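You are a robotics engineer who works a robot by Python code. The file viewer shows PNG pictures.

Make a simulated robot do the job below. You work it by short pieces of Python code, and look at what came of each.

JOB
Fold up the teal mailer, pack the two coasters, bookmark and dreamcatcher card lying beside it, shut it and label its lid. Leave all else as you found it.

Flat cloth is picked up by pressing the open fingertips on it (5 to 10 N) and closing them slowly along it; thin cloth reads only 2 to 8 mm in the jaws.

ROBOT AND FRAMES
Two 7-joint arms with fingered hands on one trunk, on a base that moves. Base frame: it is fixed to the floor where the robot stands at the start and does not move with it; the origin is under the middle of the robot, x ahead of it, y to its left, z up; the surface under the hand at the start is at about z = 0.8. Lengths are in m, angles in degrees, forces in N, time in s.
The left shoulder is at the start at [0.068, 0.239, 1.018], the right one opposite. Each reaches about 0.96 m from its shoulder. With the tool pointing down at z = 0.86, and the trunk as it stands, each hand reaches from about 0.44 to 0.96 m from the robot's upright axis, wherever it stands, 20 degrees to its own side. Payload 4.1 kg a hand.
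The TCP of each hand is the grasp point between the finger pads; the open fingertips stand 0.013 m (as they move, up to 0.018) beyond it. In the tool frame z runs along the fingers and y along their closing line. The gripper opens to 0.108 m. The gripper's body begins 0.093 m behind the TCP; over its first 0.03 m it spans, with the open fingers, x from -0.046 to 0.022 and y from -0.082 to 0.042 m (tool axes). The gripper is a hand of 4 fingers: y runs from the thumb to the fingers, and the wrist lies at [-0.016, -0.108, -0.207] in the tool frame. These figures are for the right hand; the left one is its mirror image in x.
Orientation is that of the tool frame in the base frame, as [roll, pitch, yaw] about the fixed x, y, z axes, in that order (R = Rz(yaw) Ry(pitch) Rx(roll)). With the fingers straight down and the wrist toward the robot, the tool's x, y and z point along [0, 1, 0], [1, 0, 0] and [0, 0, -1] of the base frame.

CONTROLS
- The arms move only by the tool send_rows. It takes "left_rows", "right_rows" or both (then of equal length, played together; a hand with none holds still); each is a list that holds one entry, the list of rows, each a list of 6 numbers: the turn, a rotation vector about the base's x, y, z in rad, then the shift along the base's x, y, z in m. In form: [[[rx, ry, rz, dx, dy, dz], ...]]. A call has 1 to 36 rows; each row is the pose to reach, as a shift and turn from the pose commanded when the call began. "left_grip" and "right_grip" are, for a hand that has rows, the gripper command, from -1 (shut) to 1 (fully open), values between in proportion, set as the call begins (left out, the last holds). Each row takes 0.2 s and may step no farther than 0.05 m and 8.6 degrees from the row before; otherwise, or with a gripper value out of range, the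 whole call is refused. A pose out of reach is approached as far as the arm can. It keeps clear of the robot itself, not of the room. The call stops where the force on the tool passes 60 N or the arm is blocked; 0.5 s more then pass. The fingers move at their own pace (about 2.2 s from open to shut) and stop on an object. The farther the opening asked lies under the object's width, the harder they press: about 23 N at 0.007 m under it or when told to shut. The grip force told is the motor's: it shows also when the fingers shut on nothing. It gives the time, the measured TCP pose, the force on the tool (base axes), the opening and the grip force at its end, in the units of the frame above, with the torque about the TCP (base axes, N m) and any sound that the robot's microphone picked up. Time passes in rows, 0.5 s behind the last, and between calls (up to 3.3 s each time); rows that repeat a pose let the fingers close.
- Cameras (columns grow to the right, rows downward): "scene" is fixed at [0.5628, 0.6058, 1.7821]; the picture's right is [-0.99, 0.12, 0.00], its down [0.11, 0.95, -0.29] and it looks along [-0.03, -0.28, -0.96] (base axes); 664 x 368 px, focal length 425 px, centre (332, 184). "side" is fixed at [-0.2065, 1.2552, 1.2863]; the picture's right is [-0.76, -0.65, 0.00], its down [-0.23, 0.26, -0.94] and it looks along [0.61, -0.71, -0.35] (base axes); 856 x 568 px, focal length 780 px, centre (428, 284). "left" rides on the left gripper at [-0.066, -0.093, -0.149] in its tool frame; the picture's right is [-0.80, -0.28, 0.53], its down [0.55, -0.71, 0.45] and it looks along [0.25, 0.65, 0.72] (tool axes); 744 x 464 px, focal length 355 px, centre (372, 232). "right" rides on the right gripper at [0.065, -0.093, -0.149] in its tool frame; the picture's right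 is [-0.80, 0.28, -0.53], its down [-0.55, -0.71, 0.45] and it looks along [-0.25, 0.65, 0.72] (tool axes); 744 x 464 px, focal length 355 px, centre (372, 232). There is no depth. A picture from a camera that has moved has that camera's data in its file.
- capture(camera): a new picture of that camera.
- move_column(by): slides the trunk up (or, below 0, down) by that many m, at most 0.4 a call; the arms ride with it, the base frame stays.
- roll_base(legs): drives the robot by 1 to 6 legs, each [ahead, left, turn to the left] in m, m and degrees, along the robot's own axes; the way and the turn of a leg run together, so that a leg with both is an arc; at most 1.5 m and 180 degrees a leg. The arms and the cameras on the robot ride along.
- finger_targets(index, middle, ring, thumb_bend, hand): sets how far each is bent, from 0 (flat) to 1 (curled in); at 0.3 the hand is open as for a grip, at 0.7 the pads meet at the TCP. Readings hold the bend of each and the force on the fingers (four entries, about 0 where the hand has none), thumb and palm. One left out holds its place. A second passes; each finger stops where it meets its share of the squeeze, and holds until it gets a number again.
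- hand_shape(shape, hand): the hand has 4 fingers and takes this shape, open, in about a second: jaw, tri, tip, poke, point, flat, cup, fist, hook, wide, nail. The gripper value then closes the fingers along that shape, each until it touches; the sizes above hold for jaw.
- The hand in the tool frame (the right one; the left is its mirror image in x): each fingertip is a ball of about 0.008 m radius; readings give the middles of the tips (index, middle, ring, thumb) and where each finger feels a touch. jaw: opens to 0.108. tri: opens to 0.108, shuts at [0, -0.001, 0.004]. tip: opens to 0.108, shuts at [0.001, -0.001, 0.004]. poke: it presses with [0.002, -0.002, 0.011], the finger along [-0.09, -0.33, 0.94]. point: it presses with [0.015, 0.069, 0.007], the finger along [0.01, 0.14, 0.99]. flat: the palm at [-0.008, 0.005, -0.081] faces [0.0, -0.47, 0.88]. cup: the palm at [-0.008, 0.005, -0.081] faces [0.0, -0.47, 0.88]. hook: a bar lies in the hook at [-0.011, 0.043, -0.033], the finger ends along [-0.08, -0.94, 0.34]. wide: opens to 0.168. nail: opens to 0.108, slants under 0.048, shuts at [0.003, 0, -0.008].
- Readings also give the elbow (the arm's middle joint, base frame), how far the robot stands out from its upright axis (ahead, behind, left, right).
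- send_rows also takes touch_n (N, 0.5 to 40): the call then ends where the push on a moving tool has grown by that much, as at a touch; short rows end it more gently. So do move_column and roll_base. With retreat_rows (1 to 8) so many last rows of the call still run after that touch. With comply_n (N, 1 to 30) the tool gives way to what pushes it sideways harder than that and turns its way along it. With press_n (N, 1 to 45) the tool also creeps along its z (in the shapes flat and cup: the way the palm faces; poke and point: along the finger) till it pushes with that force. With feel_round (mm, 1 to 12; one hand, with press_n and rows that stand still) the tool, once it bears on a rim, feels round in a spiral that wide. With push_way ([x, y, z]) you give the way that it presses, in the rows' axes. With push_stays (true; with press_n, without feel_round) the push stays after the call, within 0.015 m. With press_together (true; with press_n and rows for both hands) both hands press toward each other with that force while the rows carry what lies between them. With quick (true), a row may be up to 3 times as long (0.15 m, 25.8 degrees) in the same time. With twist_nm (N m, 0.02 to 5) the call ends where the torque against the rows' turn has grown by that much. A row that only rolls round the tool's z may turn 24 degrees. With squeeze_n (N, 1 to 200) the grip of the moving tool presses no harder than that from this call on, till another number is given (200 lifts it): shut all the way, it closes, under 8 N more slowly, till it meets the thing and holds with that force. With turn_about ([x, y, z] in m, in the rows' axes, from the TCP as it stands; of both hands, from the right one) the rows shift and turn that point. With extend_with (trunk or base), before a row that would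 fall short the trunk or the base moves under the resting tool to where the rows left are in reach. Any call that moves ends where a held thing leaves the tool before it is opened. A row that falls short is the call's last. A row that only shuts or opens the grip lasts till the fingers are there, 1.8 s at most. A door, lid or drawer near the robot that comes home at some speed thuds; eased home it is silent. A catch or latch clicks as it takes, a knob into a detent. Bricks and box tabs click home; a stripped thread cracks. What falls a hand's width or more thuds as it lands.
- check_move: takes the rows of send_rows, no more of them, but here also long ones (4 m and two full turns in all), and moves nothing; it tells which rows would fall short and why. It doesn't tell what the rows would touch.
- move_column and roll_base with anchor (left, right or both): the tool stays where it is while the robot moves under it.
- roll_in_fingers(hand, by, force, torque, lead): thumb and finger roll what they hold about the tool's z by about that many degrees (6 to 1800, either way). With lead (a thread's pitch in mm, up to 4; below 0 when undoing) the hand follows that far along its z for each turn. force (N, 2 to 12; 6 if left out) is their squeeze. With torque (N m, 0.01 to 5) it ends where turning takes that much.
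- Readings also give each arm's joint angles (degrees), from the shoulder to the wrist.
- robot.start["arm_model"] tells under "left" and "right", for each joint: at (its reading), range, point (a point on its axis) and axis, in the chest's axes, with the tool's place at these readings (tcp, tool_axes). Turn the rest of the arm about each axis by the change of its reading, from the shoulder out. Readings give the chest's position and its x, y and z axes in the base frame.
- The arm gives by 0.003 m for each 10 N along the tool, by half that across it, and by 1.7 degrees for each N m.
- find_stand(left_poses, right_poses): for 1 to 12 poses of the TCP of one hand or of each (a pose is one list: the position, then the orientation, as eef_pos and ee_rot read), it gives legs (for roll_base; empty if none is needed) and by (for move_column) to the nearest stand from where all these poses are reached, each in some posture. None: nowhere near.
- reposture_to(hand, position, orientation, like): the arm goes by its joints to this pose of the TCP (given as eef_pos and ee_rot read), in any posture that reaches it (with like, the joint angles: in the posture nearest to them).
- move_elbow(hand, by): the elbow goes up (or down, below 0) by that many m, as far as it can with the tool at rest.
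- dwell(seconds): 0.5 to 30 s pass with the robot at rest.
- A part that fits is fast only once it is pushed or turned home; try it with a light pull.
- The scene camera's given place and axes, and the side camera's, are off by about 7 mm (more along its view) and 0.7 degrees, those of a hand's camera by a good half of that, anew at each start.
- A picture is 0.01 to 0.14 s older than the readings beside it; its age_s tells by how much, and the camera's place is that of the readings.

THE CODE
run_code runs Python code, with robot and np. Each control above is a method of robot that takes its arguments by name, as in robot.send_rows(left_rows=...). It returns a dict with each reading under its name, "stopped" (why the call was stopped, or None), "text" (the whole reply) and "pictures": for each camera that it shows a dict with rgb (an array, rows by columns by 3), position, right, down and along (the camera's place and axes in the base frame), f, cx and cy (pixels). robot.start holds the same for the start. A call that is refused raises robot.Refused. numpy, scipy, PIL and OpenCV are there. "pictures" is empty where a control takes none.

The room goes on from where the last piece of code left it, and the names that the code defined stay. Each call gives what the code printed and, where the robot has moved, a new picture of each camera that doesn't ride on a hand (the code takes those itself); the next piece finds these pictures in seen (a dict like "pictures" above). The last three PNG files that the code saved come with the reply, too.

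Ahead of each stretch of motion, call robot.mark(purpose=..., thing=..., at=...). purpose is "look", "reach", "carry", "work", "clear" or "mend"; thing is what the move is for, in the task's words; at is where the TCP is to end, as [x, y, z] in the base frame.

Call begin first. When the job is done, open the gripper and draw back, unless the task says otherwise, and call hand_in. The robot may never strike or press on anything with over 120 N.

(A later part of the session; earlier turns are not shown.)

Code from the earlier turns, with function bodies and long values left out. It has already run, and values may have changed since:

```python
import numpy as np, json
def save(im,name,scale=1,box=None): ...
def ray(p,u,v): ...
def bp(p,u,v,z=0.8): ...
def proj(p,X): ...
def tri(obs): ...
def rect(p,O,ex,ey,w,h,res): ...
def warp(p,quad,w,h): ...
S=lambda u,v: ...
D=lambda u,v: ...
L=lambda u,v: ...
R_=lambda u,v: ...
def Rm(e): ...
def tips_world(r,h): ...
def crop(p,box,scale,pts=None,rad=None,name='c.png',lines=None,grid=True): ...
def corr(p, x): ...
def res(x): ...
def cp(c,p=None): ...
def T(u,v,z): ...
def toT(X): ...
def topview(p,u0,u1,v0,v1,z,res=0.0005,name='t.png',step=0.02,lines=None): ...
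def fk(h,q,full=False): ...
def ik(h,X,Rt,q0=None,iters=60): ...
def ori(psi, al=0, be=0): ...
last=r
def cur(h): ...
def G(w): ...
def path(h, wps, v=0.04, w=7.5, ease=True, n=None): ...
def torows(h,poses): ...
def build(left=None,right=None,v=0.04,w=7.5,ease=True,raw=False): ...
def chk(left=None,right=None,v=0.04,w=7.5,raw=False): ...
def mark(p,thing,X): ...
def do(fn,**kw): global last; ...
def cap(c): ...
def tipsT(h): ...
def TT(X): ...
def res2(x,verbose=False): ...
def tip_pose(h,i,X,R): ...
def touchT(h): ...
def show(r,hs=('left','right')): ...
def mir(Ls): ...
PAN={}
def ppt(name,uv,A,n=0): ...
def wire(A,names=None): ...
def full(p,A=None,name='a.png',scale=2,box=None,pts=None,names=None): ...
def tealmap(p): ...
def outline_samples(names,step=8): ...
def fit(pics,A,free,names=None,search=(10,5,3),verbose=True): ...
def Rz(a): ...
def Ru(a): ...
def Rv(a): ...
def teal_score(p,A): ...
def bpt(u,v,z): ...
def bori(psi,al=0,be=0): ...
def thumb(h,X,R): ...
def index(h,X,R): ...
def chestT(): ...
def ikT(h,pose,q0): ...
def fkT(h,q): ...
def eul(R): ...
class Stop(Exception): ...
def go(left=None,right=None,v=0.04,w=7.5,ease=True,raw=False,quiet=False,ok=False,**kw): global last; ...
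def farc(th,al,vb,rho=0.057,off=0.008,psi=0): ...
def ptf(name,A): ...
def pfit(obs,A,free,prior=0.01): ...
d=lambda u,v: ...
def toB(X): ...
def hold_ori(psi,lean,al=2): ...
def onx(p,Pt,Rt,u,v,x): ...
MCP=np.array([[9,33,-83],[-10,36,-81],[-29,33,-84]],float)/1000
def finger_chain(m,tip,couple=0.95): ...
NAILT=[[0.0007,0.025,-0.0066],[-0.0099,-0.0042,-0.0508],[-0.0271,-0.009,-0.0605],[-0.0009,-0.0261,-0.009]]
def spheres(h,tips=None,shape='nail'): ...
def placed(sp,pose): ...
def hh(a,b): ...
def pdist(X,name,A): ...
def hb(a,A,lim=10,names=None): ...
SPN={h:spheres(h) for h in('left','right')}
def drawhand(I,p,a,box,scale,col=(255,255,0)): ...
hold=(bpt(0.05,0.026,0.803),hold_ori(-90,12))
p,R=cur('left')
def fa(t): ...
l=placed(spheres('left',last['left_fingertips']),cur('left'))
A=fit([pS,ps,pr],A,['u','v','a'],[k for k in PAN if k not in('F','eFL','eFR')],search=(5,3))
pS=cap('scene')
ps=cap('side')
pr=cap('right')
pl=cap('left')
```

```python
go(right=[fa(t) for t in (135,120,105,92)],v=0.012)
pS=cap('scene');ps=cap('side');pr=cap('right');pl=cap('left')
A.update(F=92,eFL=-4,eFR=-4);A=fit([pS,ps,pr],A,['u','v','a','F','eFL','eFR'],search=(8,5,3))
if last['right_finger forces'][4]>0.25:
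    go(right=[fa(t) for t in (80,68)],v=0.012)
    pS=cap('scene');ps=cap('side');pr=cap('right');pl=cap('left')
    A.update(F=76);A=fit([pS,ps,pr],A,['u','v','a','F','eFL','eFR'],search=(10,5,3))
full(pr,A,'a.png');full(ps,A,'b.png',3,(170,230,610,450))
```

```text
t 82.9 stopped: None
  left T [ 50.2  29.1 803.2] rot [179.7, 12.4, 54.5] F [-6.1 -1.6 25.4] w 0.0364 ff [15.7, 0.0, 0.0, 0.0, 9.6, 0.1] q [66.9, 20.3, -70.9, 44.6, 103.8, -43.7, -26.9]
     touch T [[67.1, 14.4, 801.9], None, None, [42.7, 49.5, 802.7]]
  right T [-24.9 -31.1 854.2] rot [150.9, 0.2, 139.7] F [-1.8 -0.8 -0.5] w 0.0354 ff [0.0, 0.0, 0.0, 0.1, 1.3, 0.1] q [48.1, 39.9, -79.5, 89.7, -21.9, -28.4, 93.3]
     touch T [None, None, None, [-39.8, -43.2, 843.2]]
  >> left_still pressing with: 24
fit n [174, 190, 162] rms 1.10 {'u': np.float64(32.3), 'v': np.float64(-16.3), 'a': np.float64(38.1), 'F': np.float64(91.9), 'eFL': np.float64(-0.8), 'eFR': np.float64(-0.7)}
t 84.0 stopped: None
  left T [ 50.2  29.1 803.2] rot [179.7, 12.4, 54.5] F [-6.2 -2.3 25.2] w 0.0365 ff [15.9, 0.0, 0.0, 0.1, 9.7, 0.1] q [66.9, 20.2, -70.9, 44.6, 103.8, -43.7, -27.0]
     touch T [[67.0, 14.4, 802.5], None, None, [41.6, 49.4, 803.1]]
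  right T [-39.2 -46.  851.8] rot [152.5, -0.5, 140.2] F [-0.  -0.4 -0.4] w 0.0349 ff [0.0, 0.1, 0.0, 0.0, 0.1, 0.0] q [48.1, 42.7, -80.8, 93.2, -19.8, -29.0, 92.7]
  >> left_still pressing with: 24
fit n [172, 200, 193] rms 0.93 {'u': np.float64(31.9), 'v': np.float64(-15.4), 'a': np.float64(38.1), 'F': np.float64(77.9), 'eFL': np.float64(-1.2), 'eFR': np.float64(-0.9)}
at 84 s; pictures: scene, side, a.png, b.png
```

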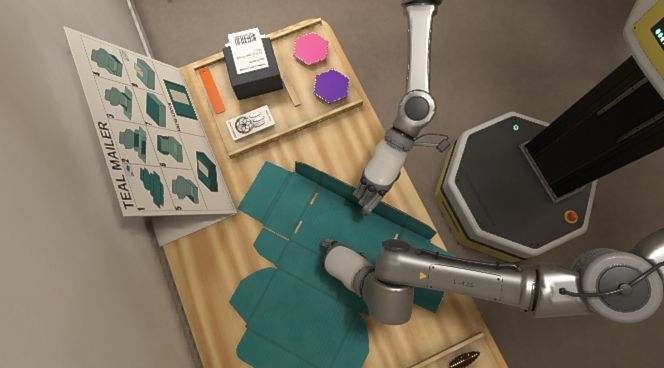

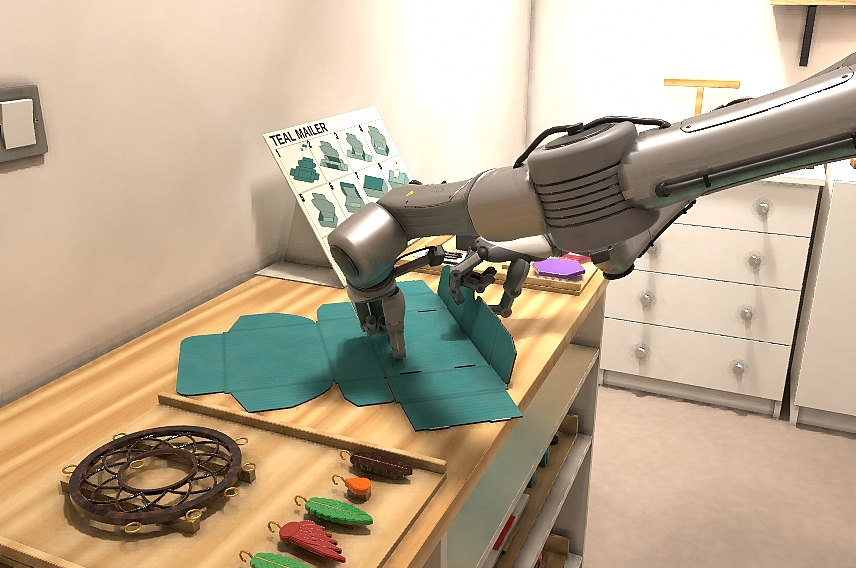

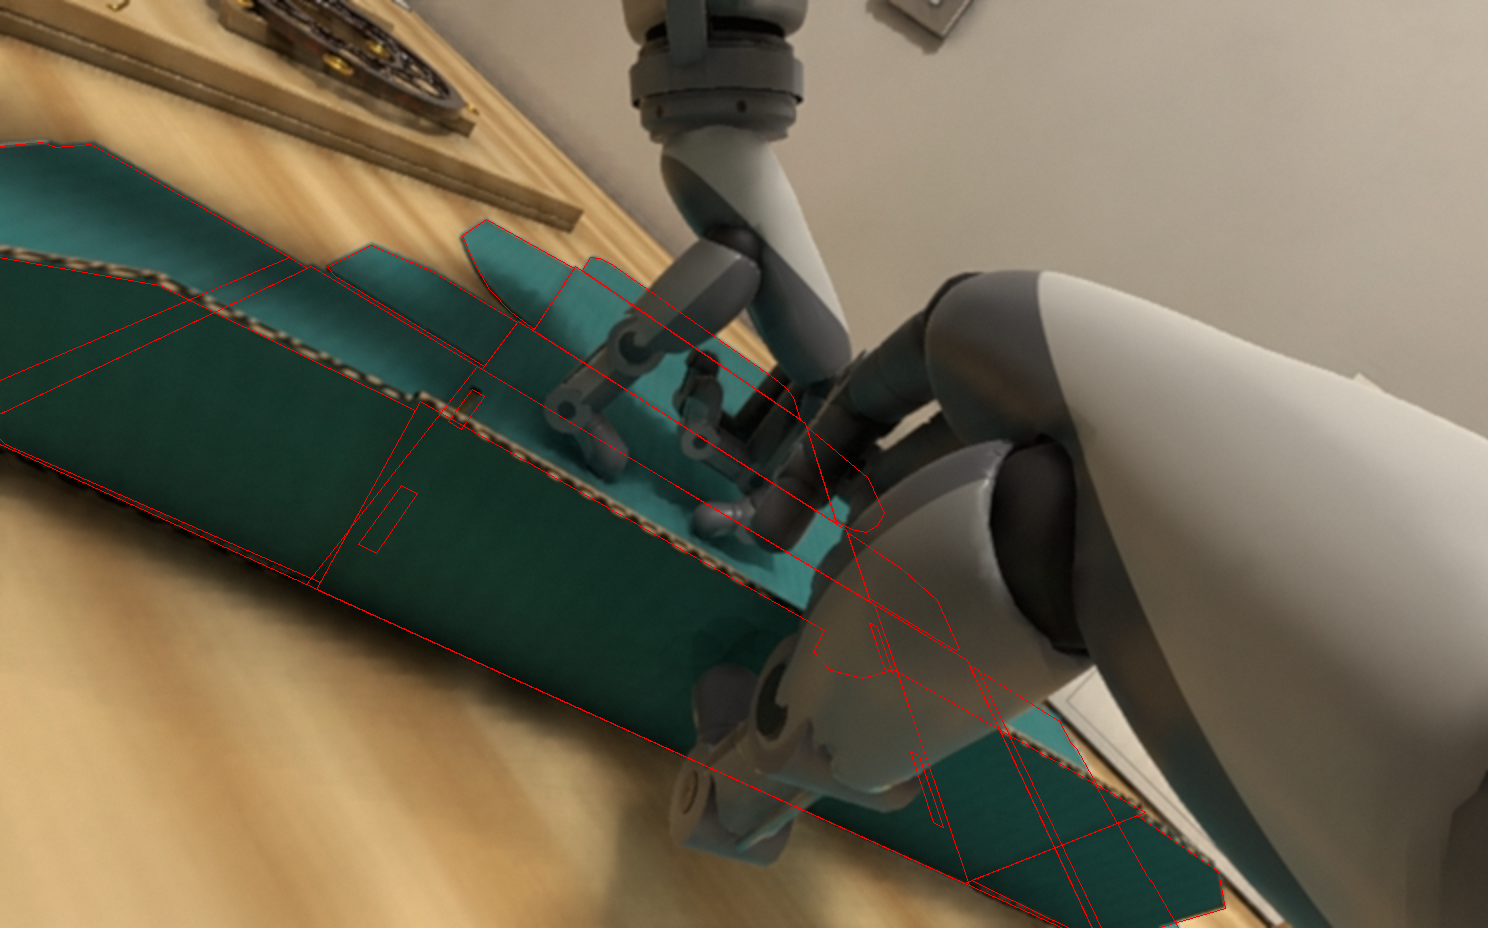

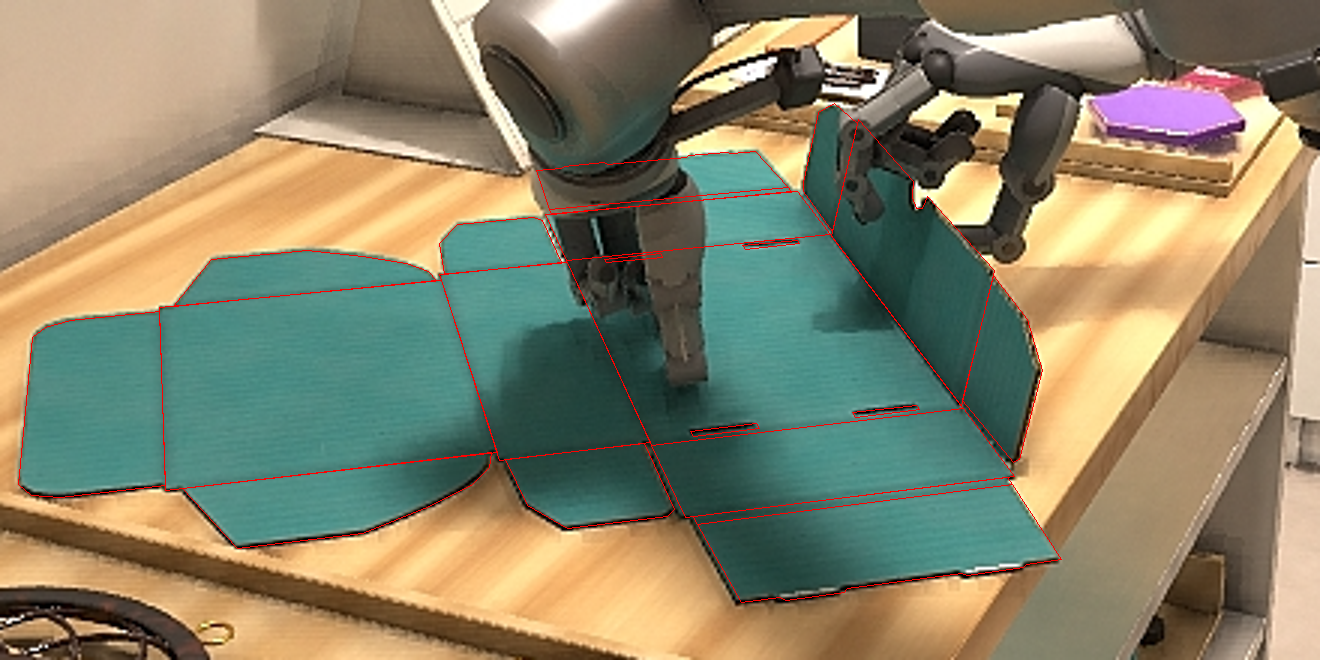

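```python
A.update(F=79,eFL=0,eFR=0)
def wallpt(rho,vb,th=None,off=0.0):
    t=np.radians(A['F'] if th is None else th);return bpt(-0.074-rho*np.cos(t)-off*np.sin(t),vb,0.801+rho*np.sin(t)-off*np.cos(t))
p,R=cur('left')
wl=[(p+[-0.003,0.003,0.04],R),(bpt(0.10,0.20,0.89),bori(-92,6)),(bpt(0.15,0.30,0.89),bori(-95,10))]
wr=[(wallpt(0.085,0.03),bori(-2,16)),(wallpt(0.092,0.032),bori(0,11))]
chk(left=wl,right=wr)
for pose in [(bpt(0.175,0.30,0.80),bori(-95,10)),(bpt(0.175,0.21,0.80),bori(-95,10))]:
    pose=(pose[0]+[-0.035,0,0],pose[1]);q,e,m,el=ikT('left',pose,last['left_joint angles']);print(q.round(0),round(e,4),round(m),(fkT('left',q)[2][[3,5]]*1000).round(0))
```

```text
rows [10, 10]
every row is in reach
left fingertips at the last pose, as now bent (base frame): [[0.355, 0.728, 0.89], [0.333, 0.759, 0.928], [0.34, 0.777, 0.936], [0.316, 0.763, 0.883]]
right fingertips at the last pose, as now bent (base frame): [[0.431, 0.411, 0.902], [0.419, 0.374, 0.94], [0.43, 0.36, 0.948], [0.404, 0.368, 0.895]]
[ 32.  52. -36.  81.  94. -48. -48.] 0.0 63 [[-445.  507. 1066.]
 [-115.  457.  985.]]
[ 41.  43. -42.  73.  90. -47. -45.] 0.0 66 [[-388.  452. 1063.]
 [ -59.  386.  985.]]
at 84 s; pictures: scene, side
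```

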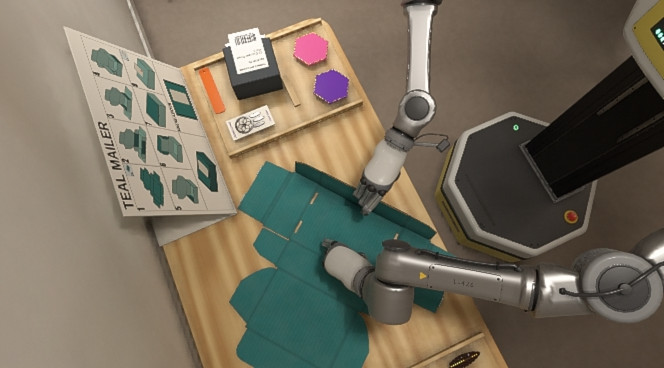

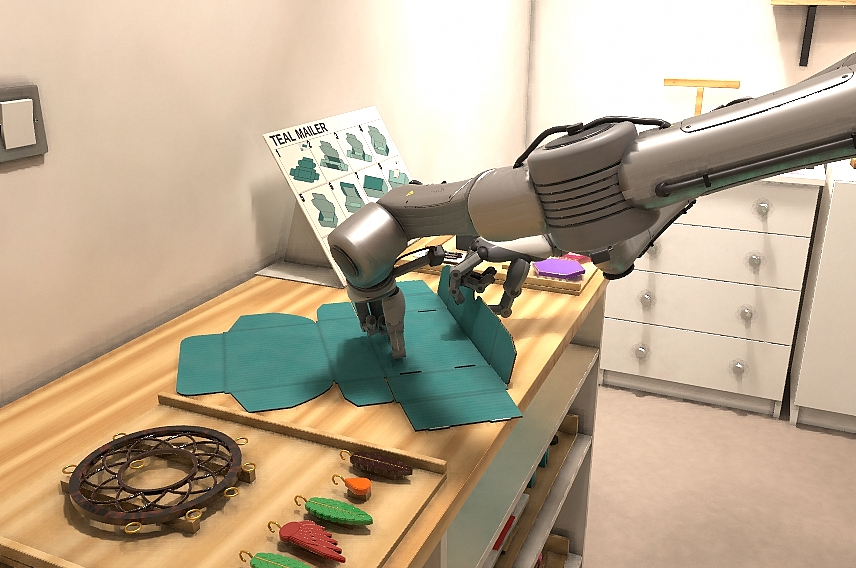

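```python
mark('reach','teal mailer back wall',wl[-1][0])
go(left=wl,right=wr)
do('hand_shape',shape='flat',hand='left')
do('hand_shape',shape='jaw',hand='right')
print(last['left_fingertips'],last['left_bend'],last['right_fingertips'])
pS=cap('scene');ps=cap('side');pr=cap('right');pl=cap('left')
A=fit([pS,ps,pr],A,['u','v','a','F'],search=(6,4,3))
full(pl,A,'a.png');full(ps,A,'b.png',2,None,TT(tipsT('left')))
```

```text
t 87.1 stopped: None
  left T [-36.7 316.2 877. ] rot [170.2, 0.2, 50.3] F [-0.5  0.   0.5] w 0.0379 ff [0.0, 0.0, 0.0, 0.0, 0.1, 0.0] q [51.8, 66.8, -65.5, 90.2, 110.9, -33.4, -42.0]
  right T [-61.2 -44.7 890.4] rot [169.4, 0.4, 144.7] F [ 0.4  1.4 -0.5] w 0.0349 ff [0.0, 0.0, 0.0, 0.1, 0.0, 0.1] q [71.1, 47.8, -99.9, 105.0, 13.4, -33.3, 82.7]
t 88.0 stopped: None
  left T [-36.4 316.  877. ] rot [170.1, 0.2, 50.3] F [-0.  -0.7  0.8] w 0.1038 ff [0.0, 0.1, 0.1, 0.0, 0.1, 0.1] q [51.8, 66.8, -65.4, 90.2, 110.9, -33.4, -42.0]
  right T [-60.7 -45.3 890.6] rot [169.4, 0.4, 144.7] F [-0.2  0.5  0.1] w 0.0349 ff [0.0, 0.0, 0.1, 0.0, 0.0, 0.1] q [71.2, 47.8, -99.9, 104.9, 13.6, -33.3, 82.6]
t 88.9 stopped: None
  left T [-36.6 316.3 876.8] rot [170.2, 0.2, 50.3] F [ 0.  -0.9 -0.2] w 0.0 ff [0.1, 0.1, 0.0, 0.0, 0.1, 0.1] q [51.8, 66.8, -65.5, 90.2, 110.9, -33.4, -41.9]
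  right T [-60.7 -45.2 890.5] rot [169.4, 0.4, 144.7] F [ 0.9 -0.1  0.9] w 0.1006 ff [0.0, 0.0, 0.0, 0.1, 0.1, 0.0] q [71.2, 47.8, -99.9, 104.9, 13.6, -33.2, 82.6]
[[-0.0117, 0.105, -0.0257], [0.0116, 0.1145, -0.0209], [0.0356, 0.1043, -0.0252], [-0.0136, 0.0544, -0.0299]] [0.0, 0.0, 0.0, 0.7] [[0.0076, 0.0592, 0.0035], [-0.0102, 0.0591, 0.0043], [-0.0279, 0.0545, 0.0019], [-0.007, -0.0591, 0.0026]]
fit n [201, 192, 212] rms 1.02 {'u': np.float64(32.0), 'v': np.float64(-16.3), 'a': np.float64(38.1), 'F': np.float64(77.3)}
at 89 s; pictures: scene, side, a.png, b.png
```

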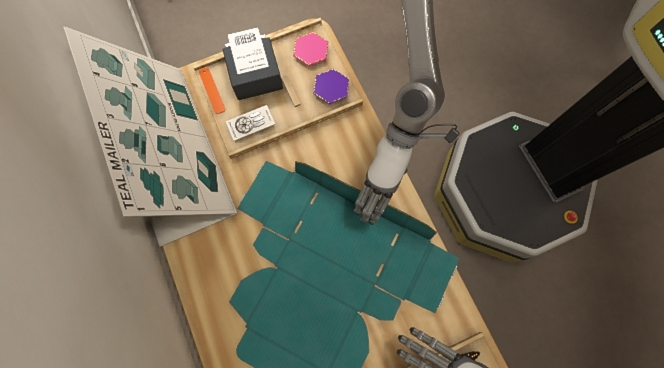

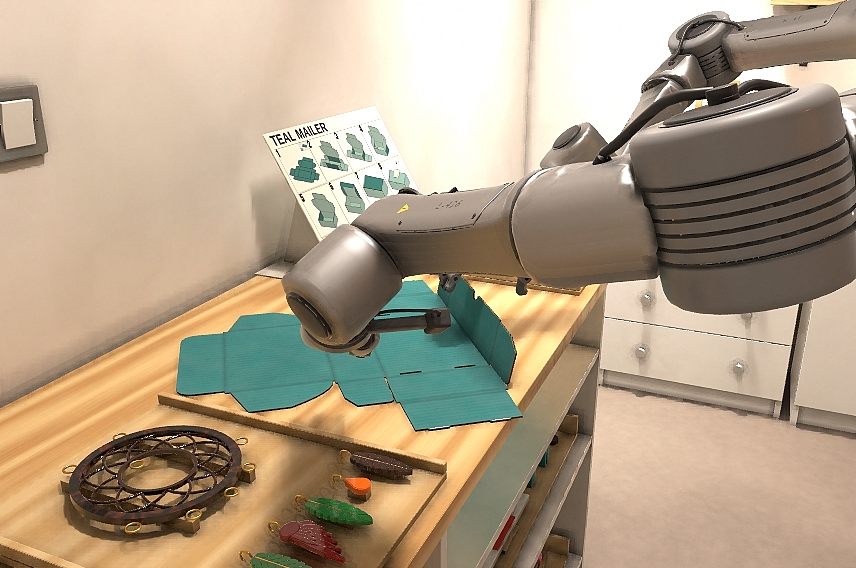

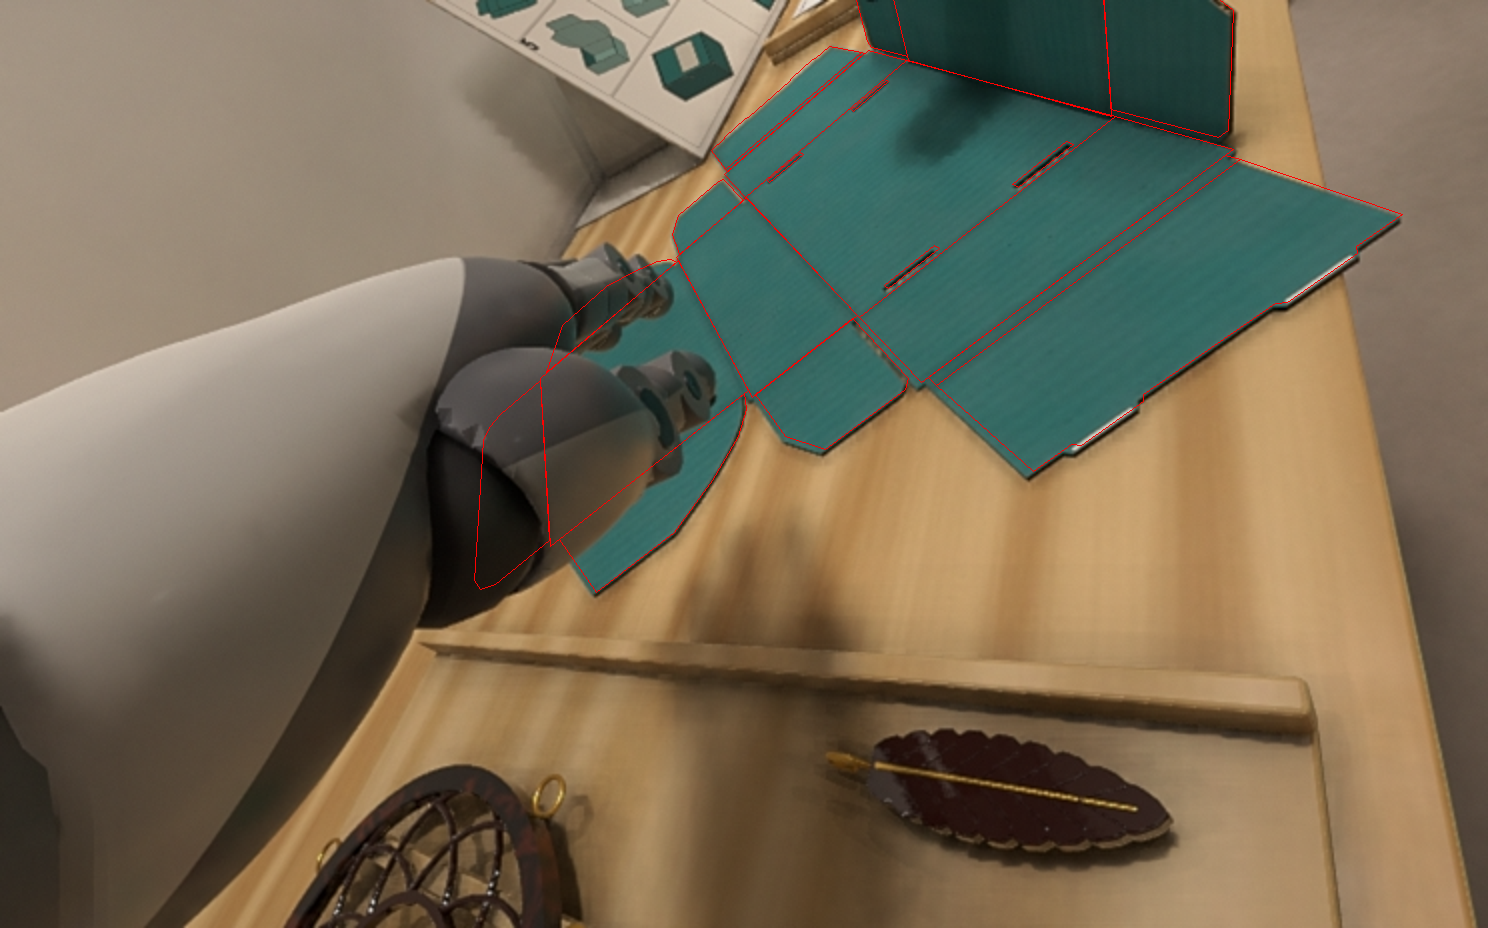

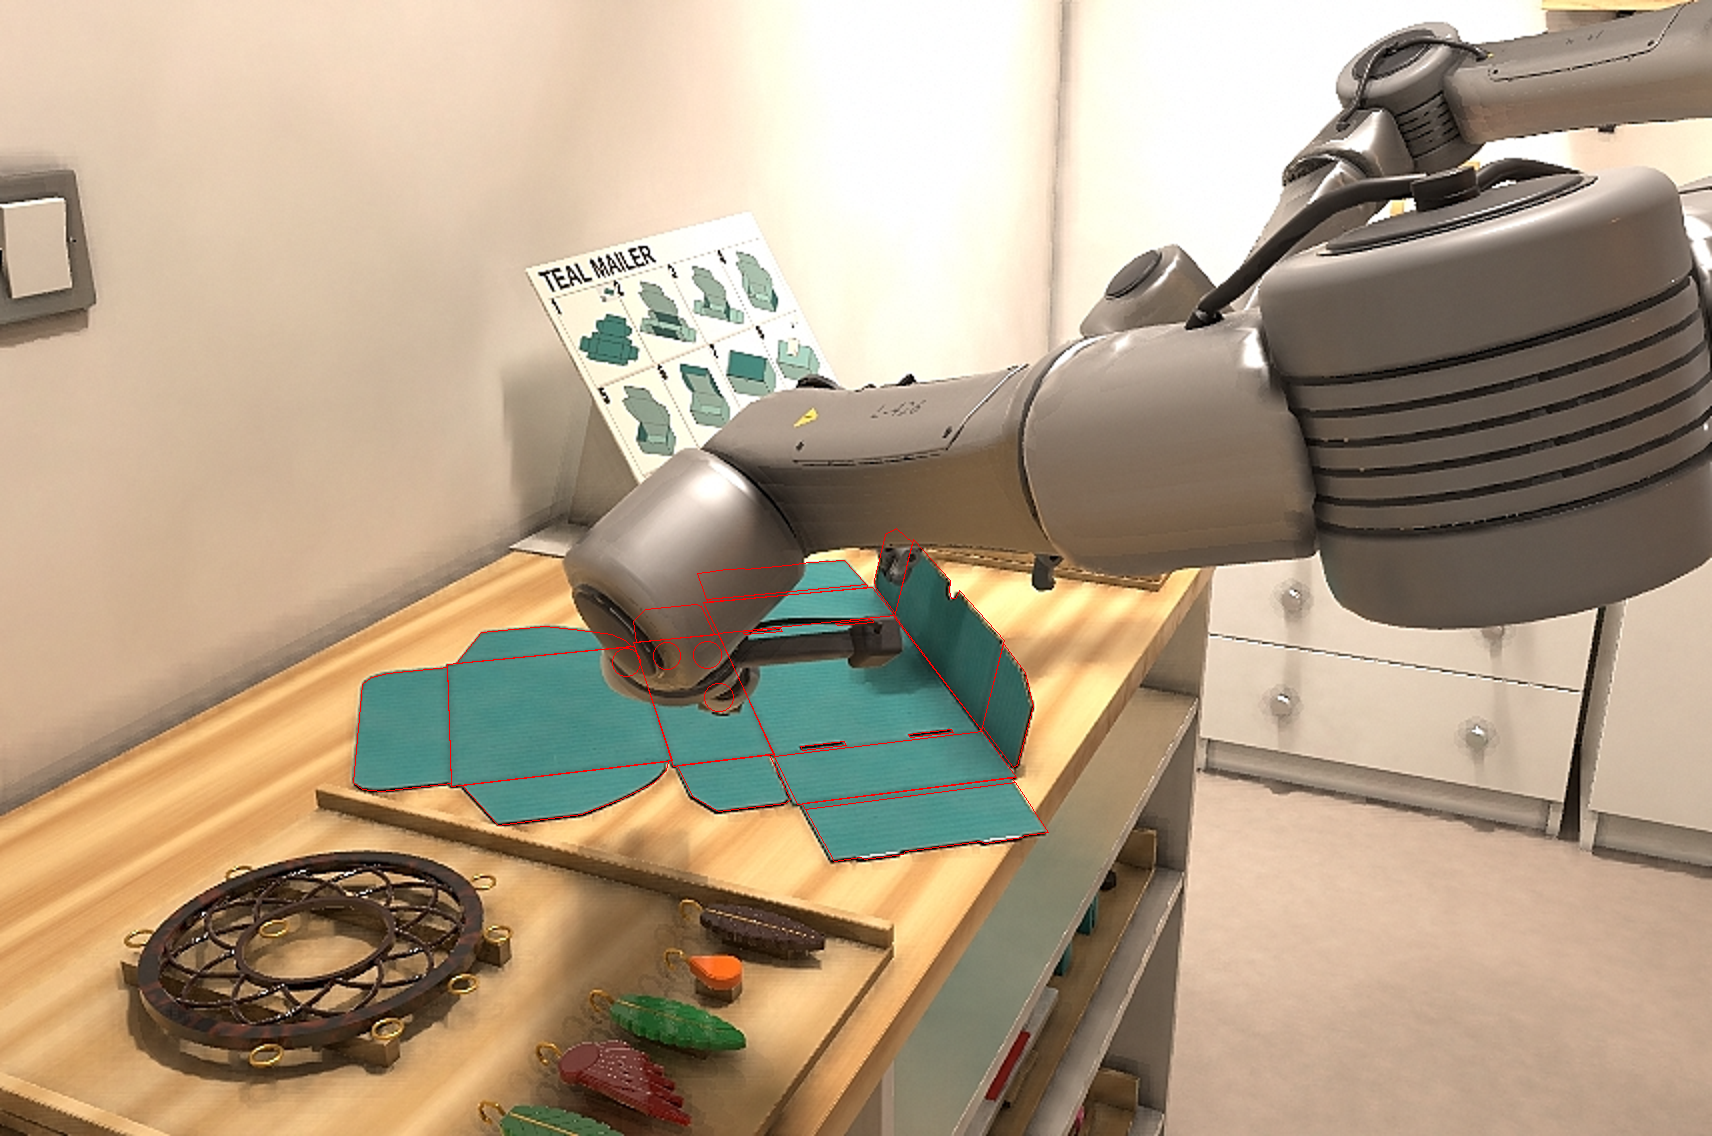

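```python
g0=(wallpt(0.044,0.032),bori(0,12))
mark('reach','teal mailer front wall',g0[0])
go(right=[g0],v=0.012,right_grip=G(0.03))
p,R=cur('right');go(right=[(p,R)],raw=True,right_grip=-1,squeeze_n=15)
print(last['right_gripper_force'],last['right_fingertips'])
pS=cap('scene');ps=cap('side');pl=cap('left')
A=fit([pS,ps,pl],A,['u','v','a','F'],search=(6,4,3))
full(pl,A,'a.png')
```

```text
t 90.7 stopped: None
  left T [-36.6 316.3 876.8] rot [170.2, 0.2, 50.3] F [ 0.3 -0.3  0.6] w 0.0 ff [0.0, 0.1, 0.0, 0.0, 0.1, 0.0] q [53.4, 67.4, -67.4, 90.6, 112.3, -32.7, -42.2]
  right T [-53.9 -40.7 844.3] rot [167.9, -0.2, 145.2] F [-0.2  0.9  0.7] w 0.0303 ff [0.0, 0.0, 0.1, 0.1, 0.1, 0.1] q [65.2, 44.7, -97.8, 98.3, 7.3, -29.7, 83.6]
t 92.4 stopped: None
  left T [-36.5 316.2 876.8] rot [170.2, 0.2, 50.3] F [ 1. -1.  0.] w 0.0 ff [0.0, 0.1, 0.0, 0.0, 0.0, 0.0] q [53.4, 67.4, -67.4, 90.5, 112.3, -32.7, -42.3]
  right T [-54.  -40.6 844. ] rot [167.8, -0.1, 145.2] F [ 0.2 -0.3  0.5] w 0.0001 ff [5.5, 1.7, 2.6, 0.1, 8.5, 0.0] q [65.1, 44.7, -97.7, 98.3, 7.3, -29.7, 83.6]
     touch T [[-60.3, -34.5, 839.2], [-48.8, -48.9, 838.9], [-38.5, -62.9, 841.7], [-58.0, -42.7, 841.8]]
15.1 [[0.0082, 0.0032, 0.0047], [-0.0099, 0.0035, 0.0035], [-0.0267, 0.003, 0.001], [0.0008, -0.0114, 0.0024]]
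fit n [203, 194, 135] rms 0.88 {'u': np.float64(31.9), 'v': np.float64(-14.2), 'a': np.float64(37.9), 'F': np.float64(70.7)}
at 92 s; pictures: scene, side, a.png
```

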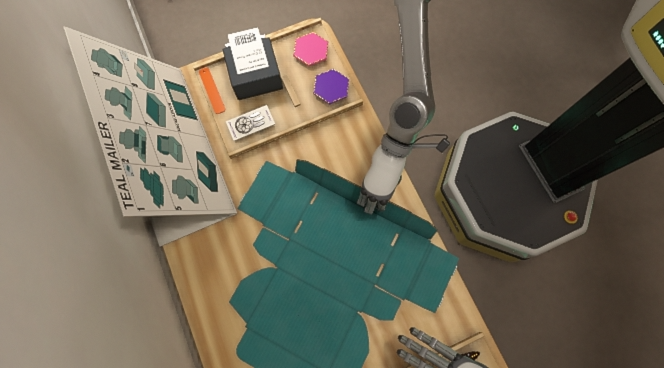

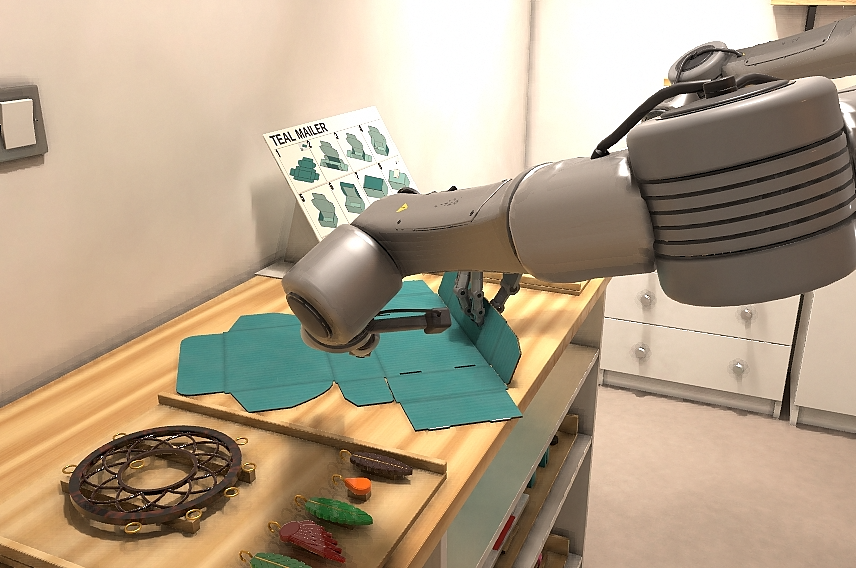

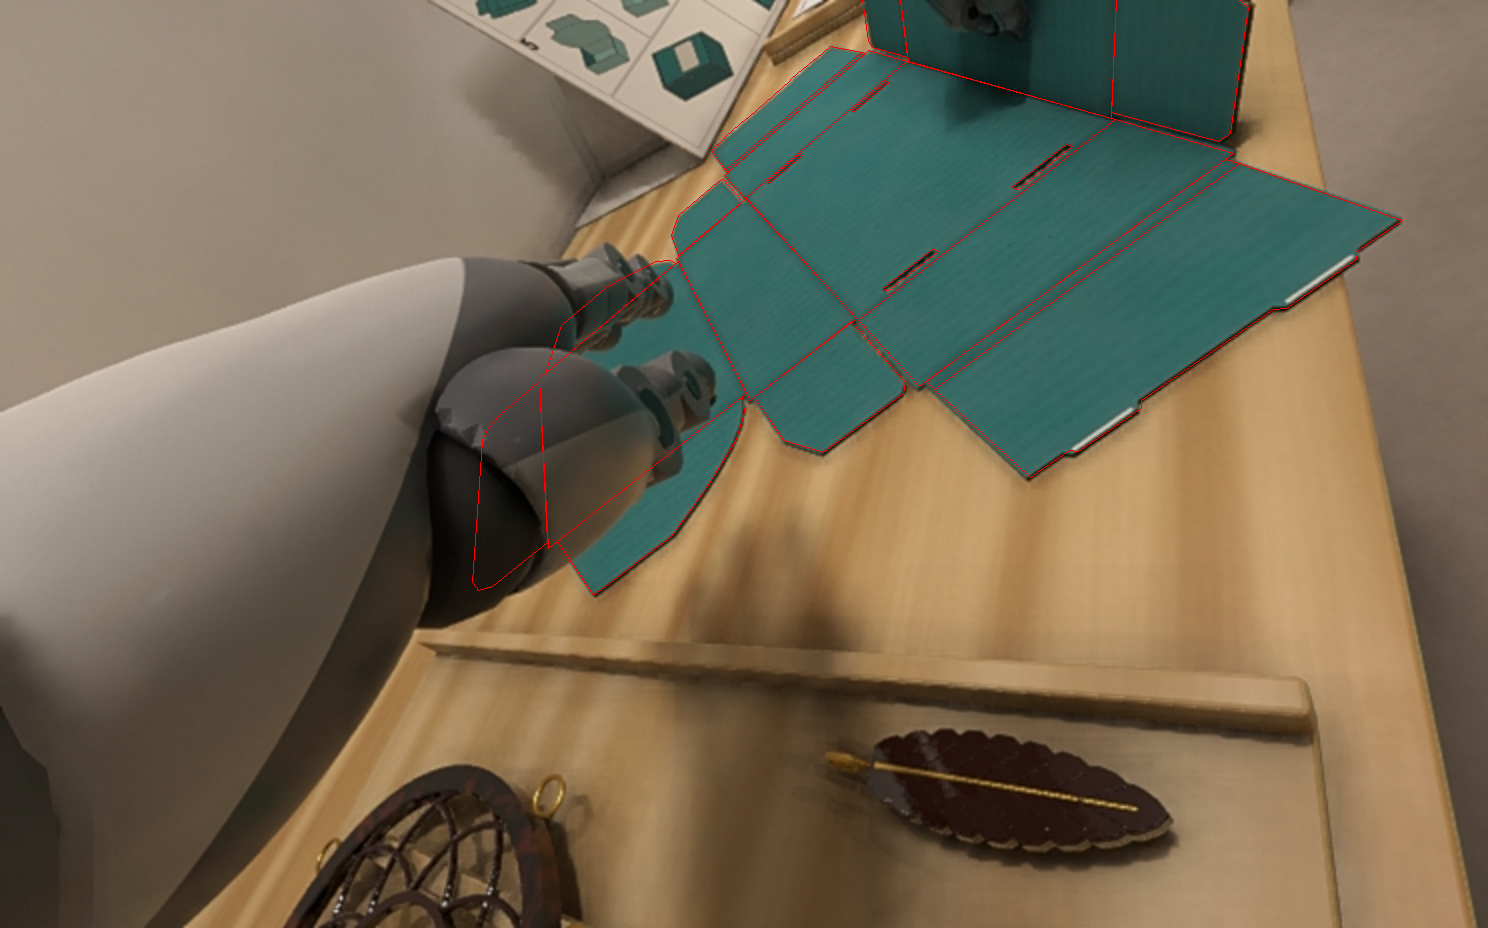

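```python
p,R=cur('right')
w1=(p+[-0.03,-0.008,0.085],bori(0,-2))
mark('carry','teal mailer, lifted by its front wall',w1[0])
go(right=[(p+[-0.006,-0.002,0.03],bori(0,7)),w1],v=0.016)
pS=cap('scene');ps=cap('side');pl=cap('left')
A0=dict(A);A.update(u=A['u']-0.038,v=A['v']-0.014,z=0.065,pitch=14,K=4,lid=1,F=75)
A=fit([pS,ps,pl],A,['u','v','z','a','pitch','roll','F','K','lid'],search=(16,10,6,3))
full(pl,A,'a.png');full(ps,A,'b.png',3,(150,200,590,450))
for uv,k in (((162,92),'lid'),((162,131),'dL'),((209,162),'dL'),((137,155),'eKL')): print(uv,(ppt(k,uv,A)*1000).round(0))
```

```text
t 94.5 stopped: None
  left T [-36.4 316.3 876.7] rot [170.2, 0.2, 50.3] F [-0.3 -0.2  0.4] w 0.0 ff [0.0, 0.1, 0.0, 0.1, 0.0, 0.0] q [53.2, 67.3, -67.4, 90.4, 112.3, -32.6, -42.4]
  right T [-83.6 -48.9 930.7] rot [-178.2, -0.1, 144.5] F [-0.2 -0.   0.3] w 0.0001 ff [9.5, 2.4, 2.4, 0.0, 14.4, 0.1] q [89.7, 47.6, -111.8, 111.0, 39.1, -33.8, 77.4]
     touch T [[-89.7, -42.3, 925.4], [-79.1, -58.3, 927.3], [-70.1, -72.5, 929.0], [-87.9, -52.4, 928.8]]
fit n [214, 147, 97] rms 0.94 {'u': np.float64(-6.7), 'v': np.float64(-35.5), 'z': np.float64(66.2), 'a': np.float64(35.0), 'pitch': np.float64(13.1), 'roll': np.float64(0.2), 'F': np.float64(73.1), 'K': np.float64(1.4), 'lid': np.float64(1.5)}
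(162, 92) [ 70. 131. 833.]
(162, 131) [ 48. 163. 833.]
(209, 162) [ 68. 215. 825.]
(137, 155) [ 14. 168. 838.]
at 94 s; pictures: scene, side, a.png, b.png
```

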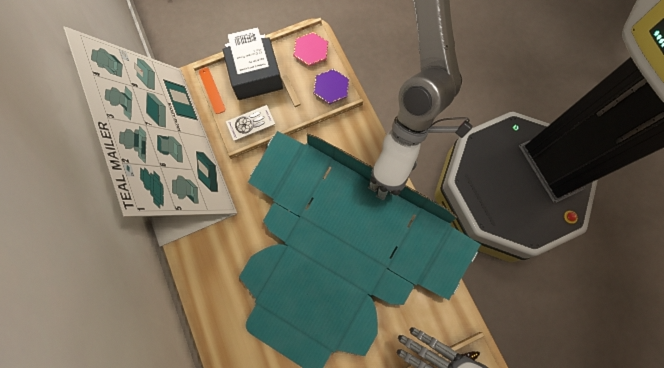

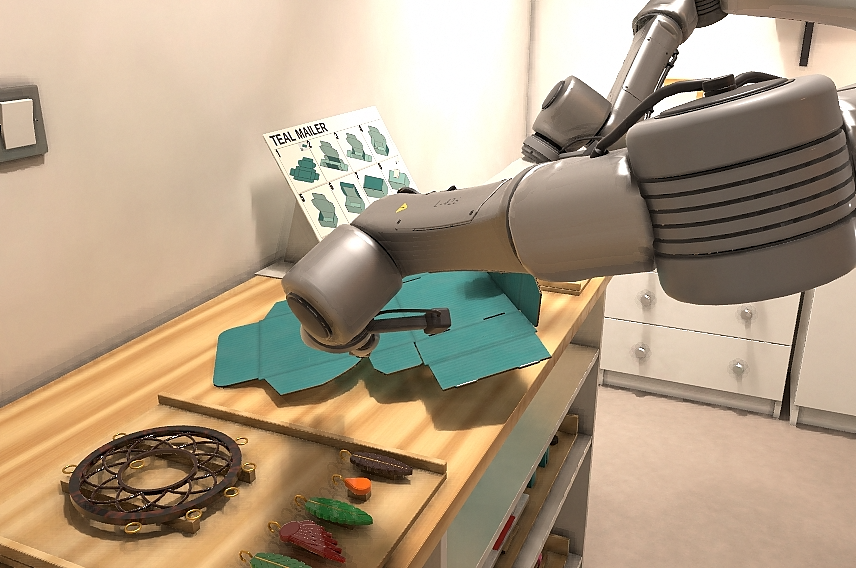

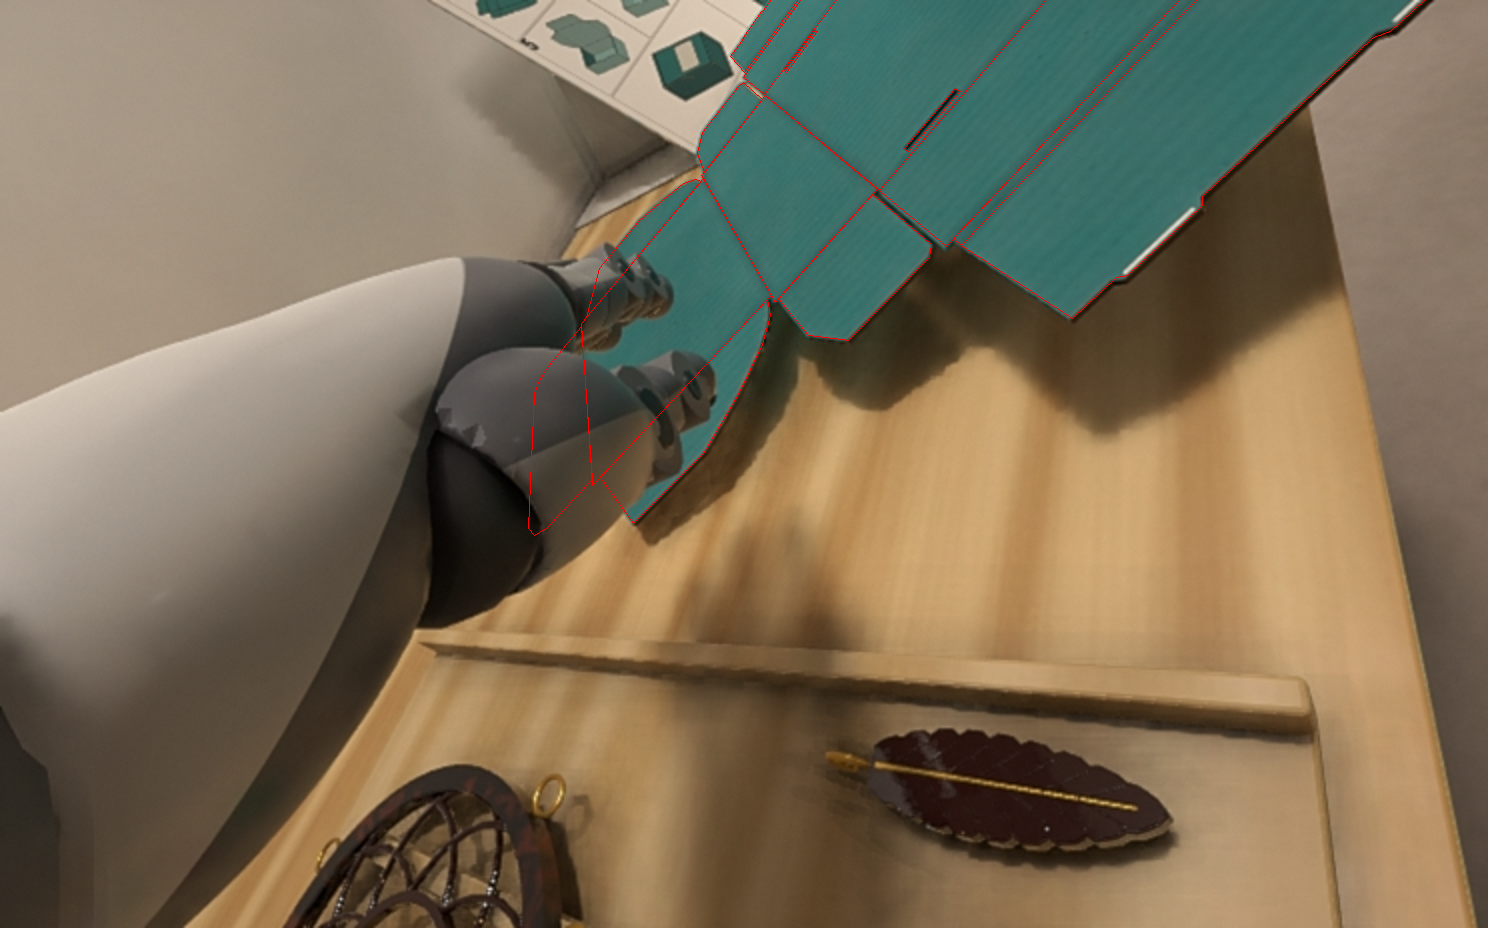

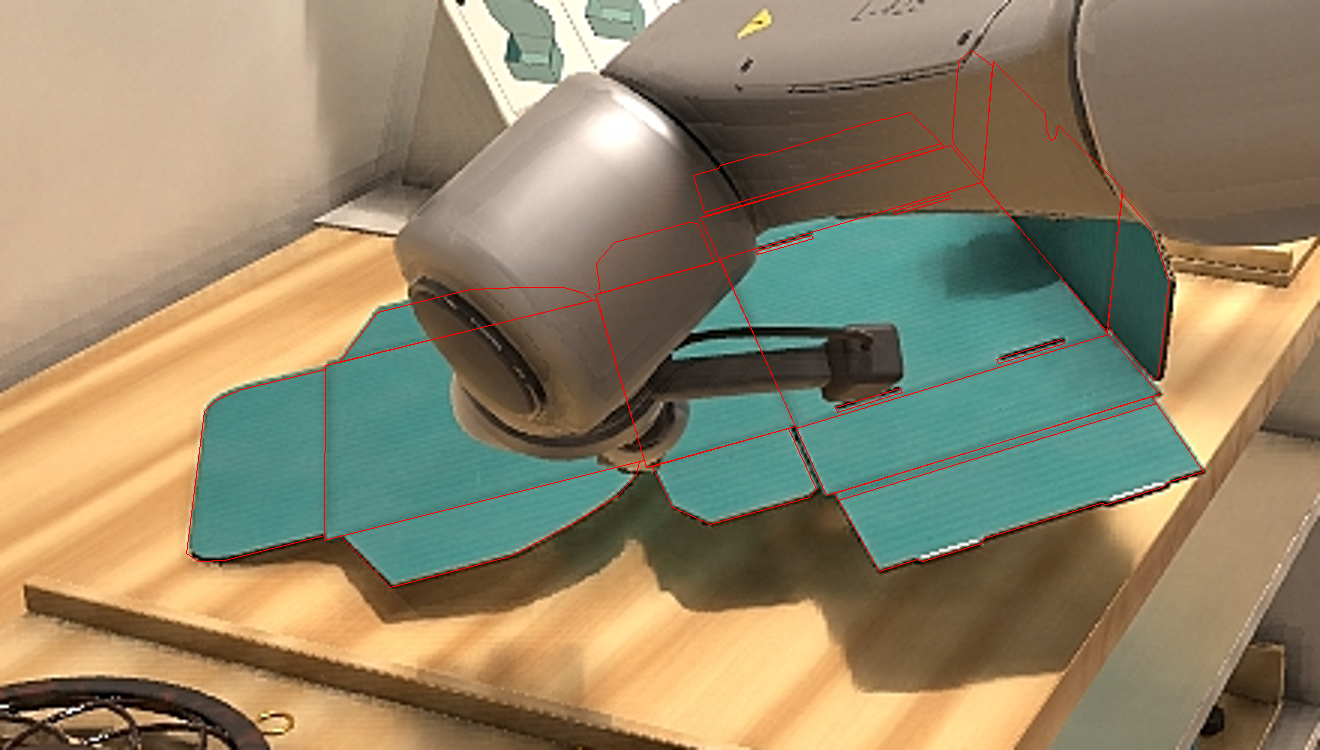

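```python
X,e=tri([(ps,893/2,927/2),(pl,1303/2,680/2)]);print('rail',toT(X).round(4),e)
X,e=tri([(ps,824/2,940/2),(pl,1172/2,820/2)]);print('feather',toT(X).round(4),e)
X,e=tri([(ps,484/2,882/2),(pl,548/2,797/2)]);print('loop',toT(X).round(4),e)
def spheres(h,tips=None,shape='nail'):
    sg=np.array([1 if h=='right' else -1,1,1.]);tp=np.array(NAILT) if tips is None else np.array(tips)*sg
    S=[]
    def seg(a,b,r0,r1,n,lab):
        for s in np.linspace(0,1,n): S.append((np.array(a)*(1-s)+np.array(b)*s,r0*(1-s)+r1*s,lab))
    for i,lab in enumerate('imr'):
        c=finger_chain(MCP[i],tp[i]);seg(c[0],c[1],.0105,.0095,5,lab+'1');seg(c[1],c[2],.0095,.009,4,lab+'2');seg(c[2],c[3],.009,.0075,3,lab+'3')
    tb=np.array([0,-0.028,-0.1]);t=tp[3]
    if shape=='nail': dip=t+[-0.001,-0.022,-0.0075]
    elif shape=='flat': dip=t+(tb-t)*0.213
    else:
        ph=np.radians(np.interp(t[1],[-0.09,-0.061,-0.033,-0.009],[-30,0,29,45]));dip=t-0.0232*np.array([0,np.sin(ph),np.cos(ph)])
    dv=dip-tb;Dd=np.linalg.norm(dv);l1,l2=0.053,0.0326;a=(l1*l1-l2*l2+Dd*Dd)/(2*Dd);hh_=np.sqrt(max(l1*l1-a*a,0));e=dv/Dd;ip=tb+e*a+hh_*np.array([0,-e[2],e[1]])
    seg(tb,ip,.016,.012,6,'t1');seg(ip,dip,.011,.009,4,'t2');seg(dip,t,.009,.0075,4,'t3')
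    for x,x2 in ((.008,-.002),(-.012,-.016),(-.033,-.028)): seg([x,0.028,-0.089],[x2,-0.05,-0.128],.014,.02,6,'palm')
    seg([-.016,-.053,-.132],[-.016,-.075,-.162],.03,.036,3,'ring');seg([-.016,-.085,-.176],[-.016,-.108,-.207],.048,.058,3,'wrist')
    seg([0.01,-.07,-.15],[.055,-.095,-.157],.008,.008,4,'brk');seg([.065,-.098,-.155],[.068,-.106,-.163],.019,.019,2,'cam')
    return np.array([s[0]*sg for s in S]),np.array([s[1] for s in S]),[s[2] for s in S]
def trays(a):
    X,r=a[0],a[1];out={}
    for nm,lo,hi in (('Lrail',(-0.155,0.303,0.8),(0.22,0.316,0.822)),('Litems',(-0.14,0.325,0.8),(0.2,0.7,0.832)),('Rrail',(-0.155,-0.312,0.8),(0.22,-0.294,0.83)),('Ritems',(-0.15,-0.58,0.8),(0.22,-0.32,0.835)),('disp',(0.0,-0.58,0.8),(0.145,-0.42,0.895))):
        dd=np.linalg.norm(np.maximum(np.maximum(np.array(lo)-X,X-np.array(hi)),0),axis=1)-r;i=dd.argmin()
        if dd[i]<0.02: out[nm]=(round(dd[i]*1000),a[2][i])
    return out
FL=spheres('left',last['left_fingertips'],'flat');LI=np.array(last['left_fingertips'][0])
def peg(X,R): return (np.asarray(X,float)-R@LI,R)
Rp=bori(-95,9);tipin=ppt('lid',(162,90),A)*[1,1,0]+[0,0,0.8145];fd=Rp[:,1]*[1,1,0];fd/=np.linalg.norm(fd)
wl=[peg(tipin-fd*0.098+[0,0,0.022],Rp),peg(tipin-fd*0.078,Rp),peg(tipin,Rp)]
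for pose in path('left',wl,0.02): 
    a=placed(FL,pose);print(hb(a,A,12),trays(a))
JO=spheres('right',[[0.0082,0.0614,0.0025],[-0.0099,0.0624,0.0035],[-0.0281,0.0625,-0.0003],[-0.0073,-0.0603,0.0022]],'jaw')
A1=dict(u=-0.005,v=-0.03,a=35,F=77);Asave=A;A=A1
hr=placed(JO,(bpt(-0.09,-0.025,0.8145),bori(0,0)))
def kpeg(t,r=0.088,off=0.0095,vb=0.09,al=9): 
    t=np.radians(t);return peg(bpt(0.074+r*np.cos(t)+off*np.sin(t),vb,0.801+r*np.sin(t)-off*np.cos(t)),bori(-95,al))
for t in (25,45,70,90,110,125,135,140):
    At=dict(A1,K=t,lid=3);a=placed(FL,kpeg(t));print(t,hb(a,At,6),'|',hb(hr,At,25,['lid','tuck','dL','dR','F']),hh(a,hr))
A=Asave
```

```text
rail [-0.1414  0.3039  0.8187] [array([-0.2,  0. ]), array([ 0.5, -0.2])]
feather [-0.117   0.3383  0.825 ] [array([-0., -0.]), array([ 0., -0.])]
loop [0.0752 0.3658 0.8283] [array([-0.1, -0.1]), array([0.1, 0.1])]
{} {}
{} {}
{} {}
{} {}
{} {}
{'dL': (5, 'r3'), 'table': (11, 't3')} {'Lrail': (15, 't1'), 'Litems': (16, 't1')}
{'dL': (0, 'r3'), 'table': (3, 't3')} {'Lrail': (14, 't1'), 'Litems': (16, 't1')}
{'dL': (-9, 'r2'), 'table': (3, 't3')} {}
{'dL': (-9, 'm2'), 'table': (3, 't3')} {}
{'lid': (4, 'r3'), 'dL': (-9, 'm2'), 'table': (3, 't3')} {}
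{'lid': (-3, 'r3'), 'dL': (-10, 'i2'), 'table': (3, 't3')} {}
{'lid': (-9, 'r2'), 'dL': (-10, 'i2'), 'table': (3, 't3')} {}
25 {'lid': (-5, 'i2'), 'dL': (-10, 'i2')} | {'table': (4, 'm3')} (199, 'i3', 'i2')
45 {'lid': (-3, 'i2'), 'dL': (-9, 'i1')} | {'table': (4, 'm3')} (188, 'i3', 'i2')
70 {'lid': (1, 'i2'), 'dL': (-4, 'i1')} | {'table': (4, 'm3')} (168, 'i3', 'i2')
90 {'lid': (2, 'i3'), 'dL': (3, 'i2')} | {'table': (4, 'm3')} (147, 'i3', 'i1')
110 {'lid': (2, 'i3'), 'dL': (5, 'i3')} | {'table': (4, 'm3')} (125, 'i3', 'i1')
125 {'lid': (2, 'i3'), 'dL': (5, 't3')} | {'table': (4, 'm3')} (111, 'i3', 'i1')
135 {'lid': (2, 'i3'), 'dL': (4, 't3')} | {'lid': (4, 'palm'), 'tuck': (-2, 'wrist'), 'table': (4, 'm3')} (104, 'i3', 'i1')
140 {'lid': (2, 'i3'), 'dL': (4, 't3')} | {'lid': (-11, 'palm'), 'tuck': (-21, 'ring'), 'table': (4, 'm3')} (101, 'i3', 'i1')
at 94 s; pictures: none, as the robot has not moved
```

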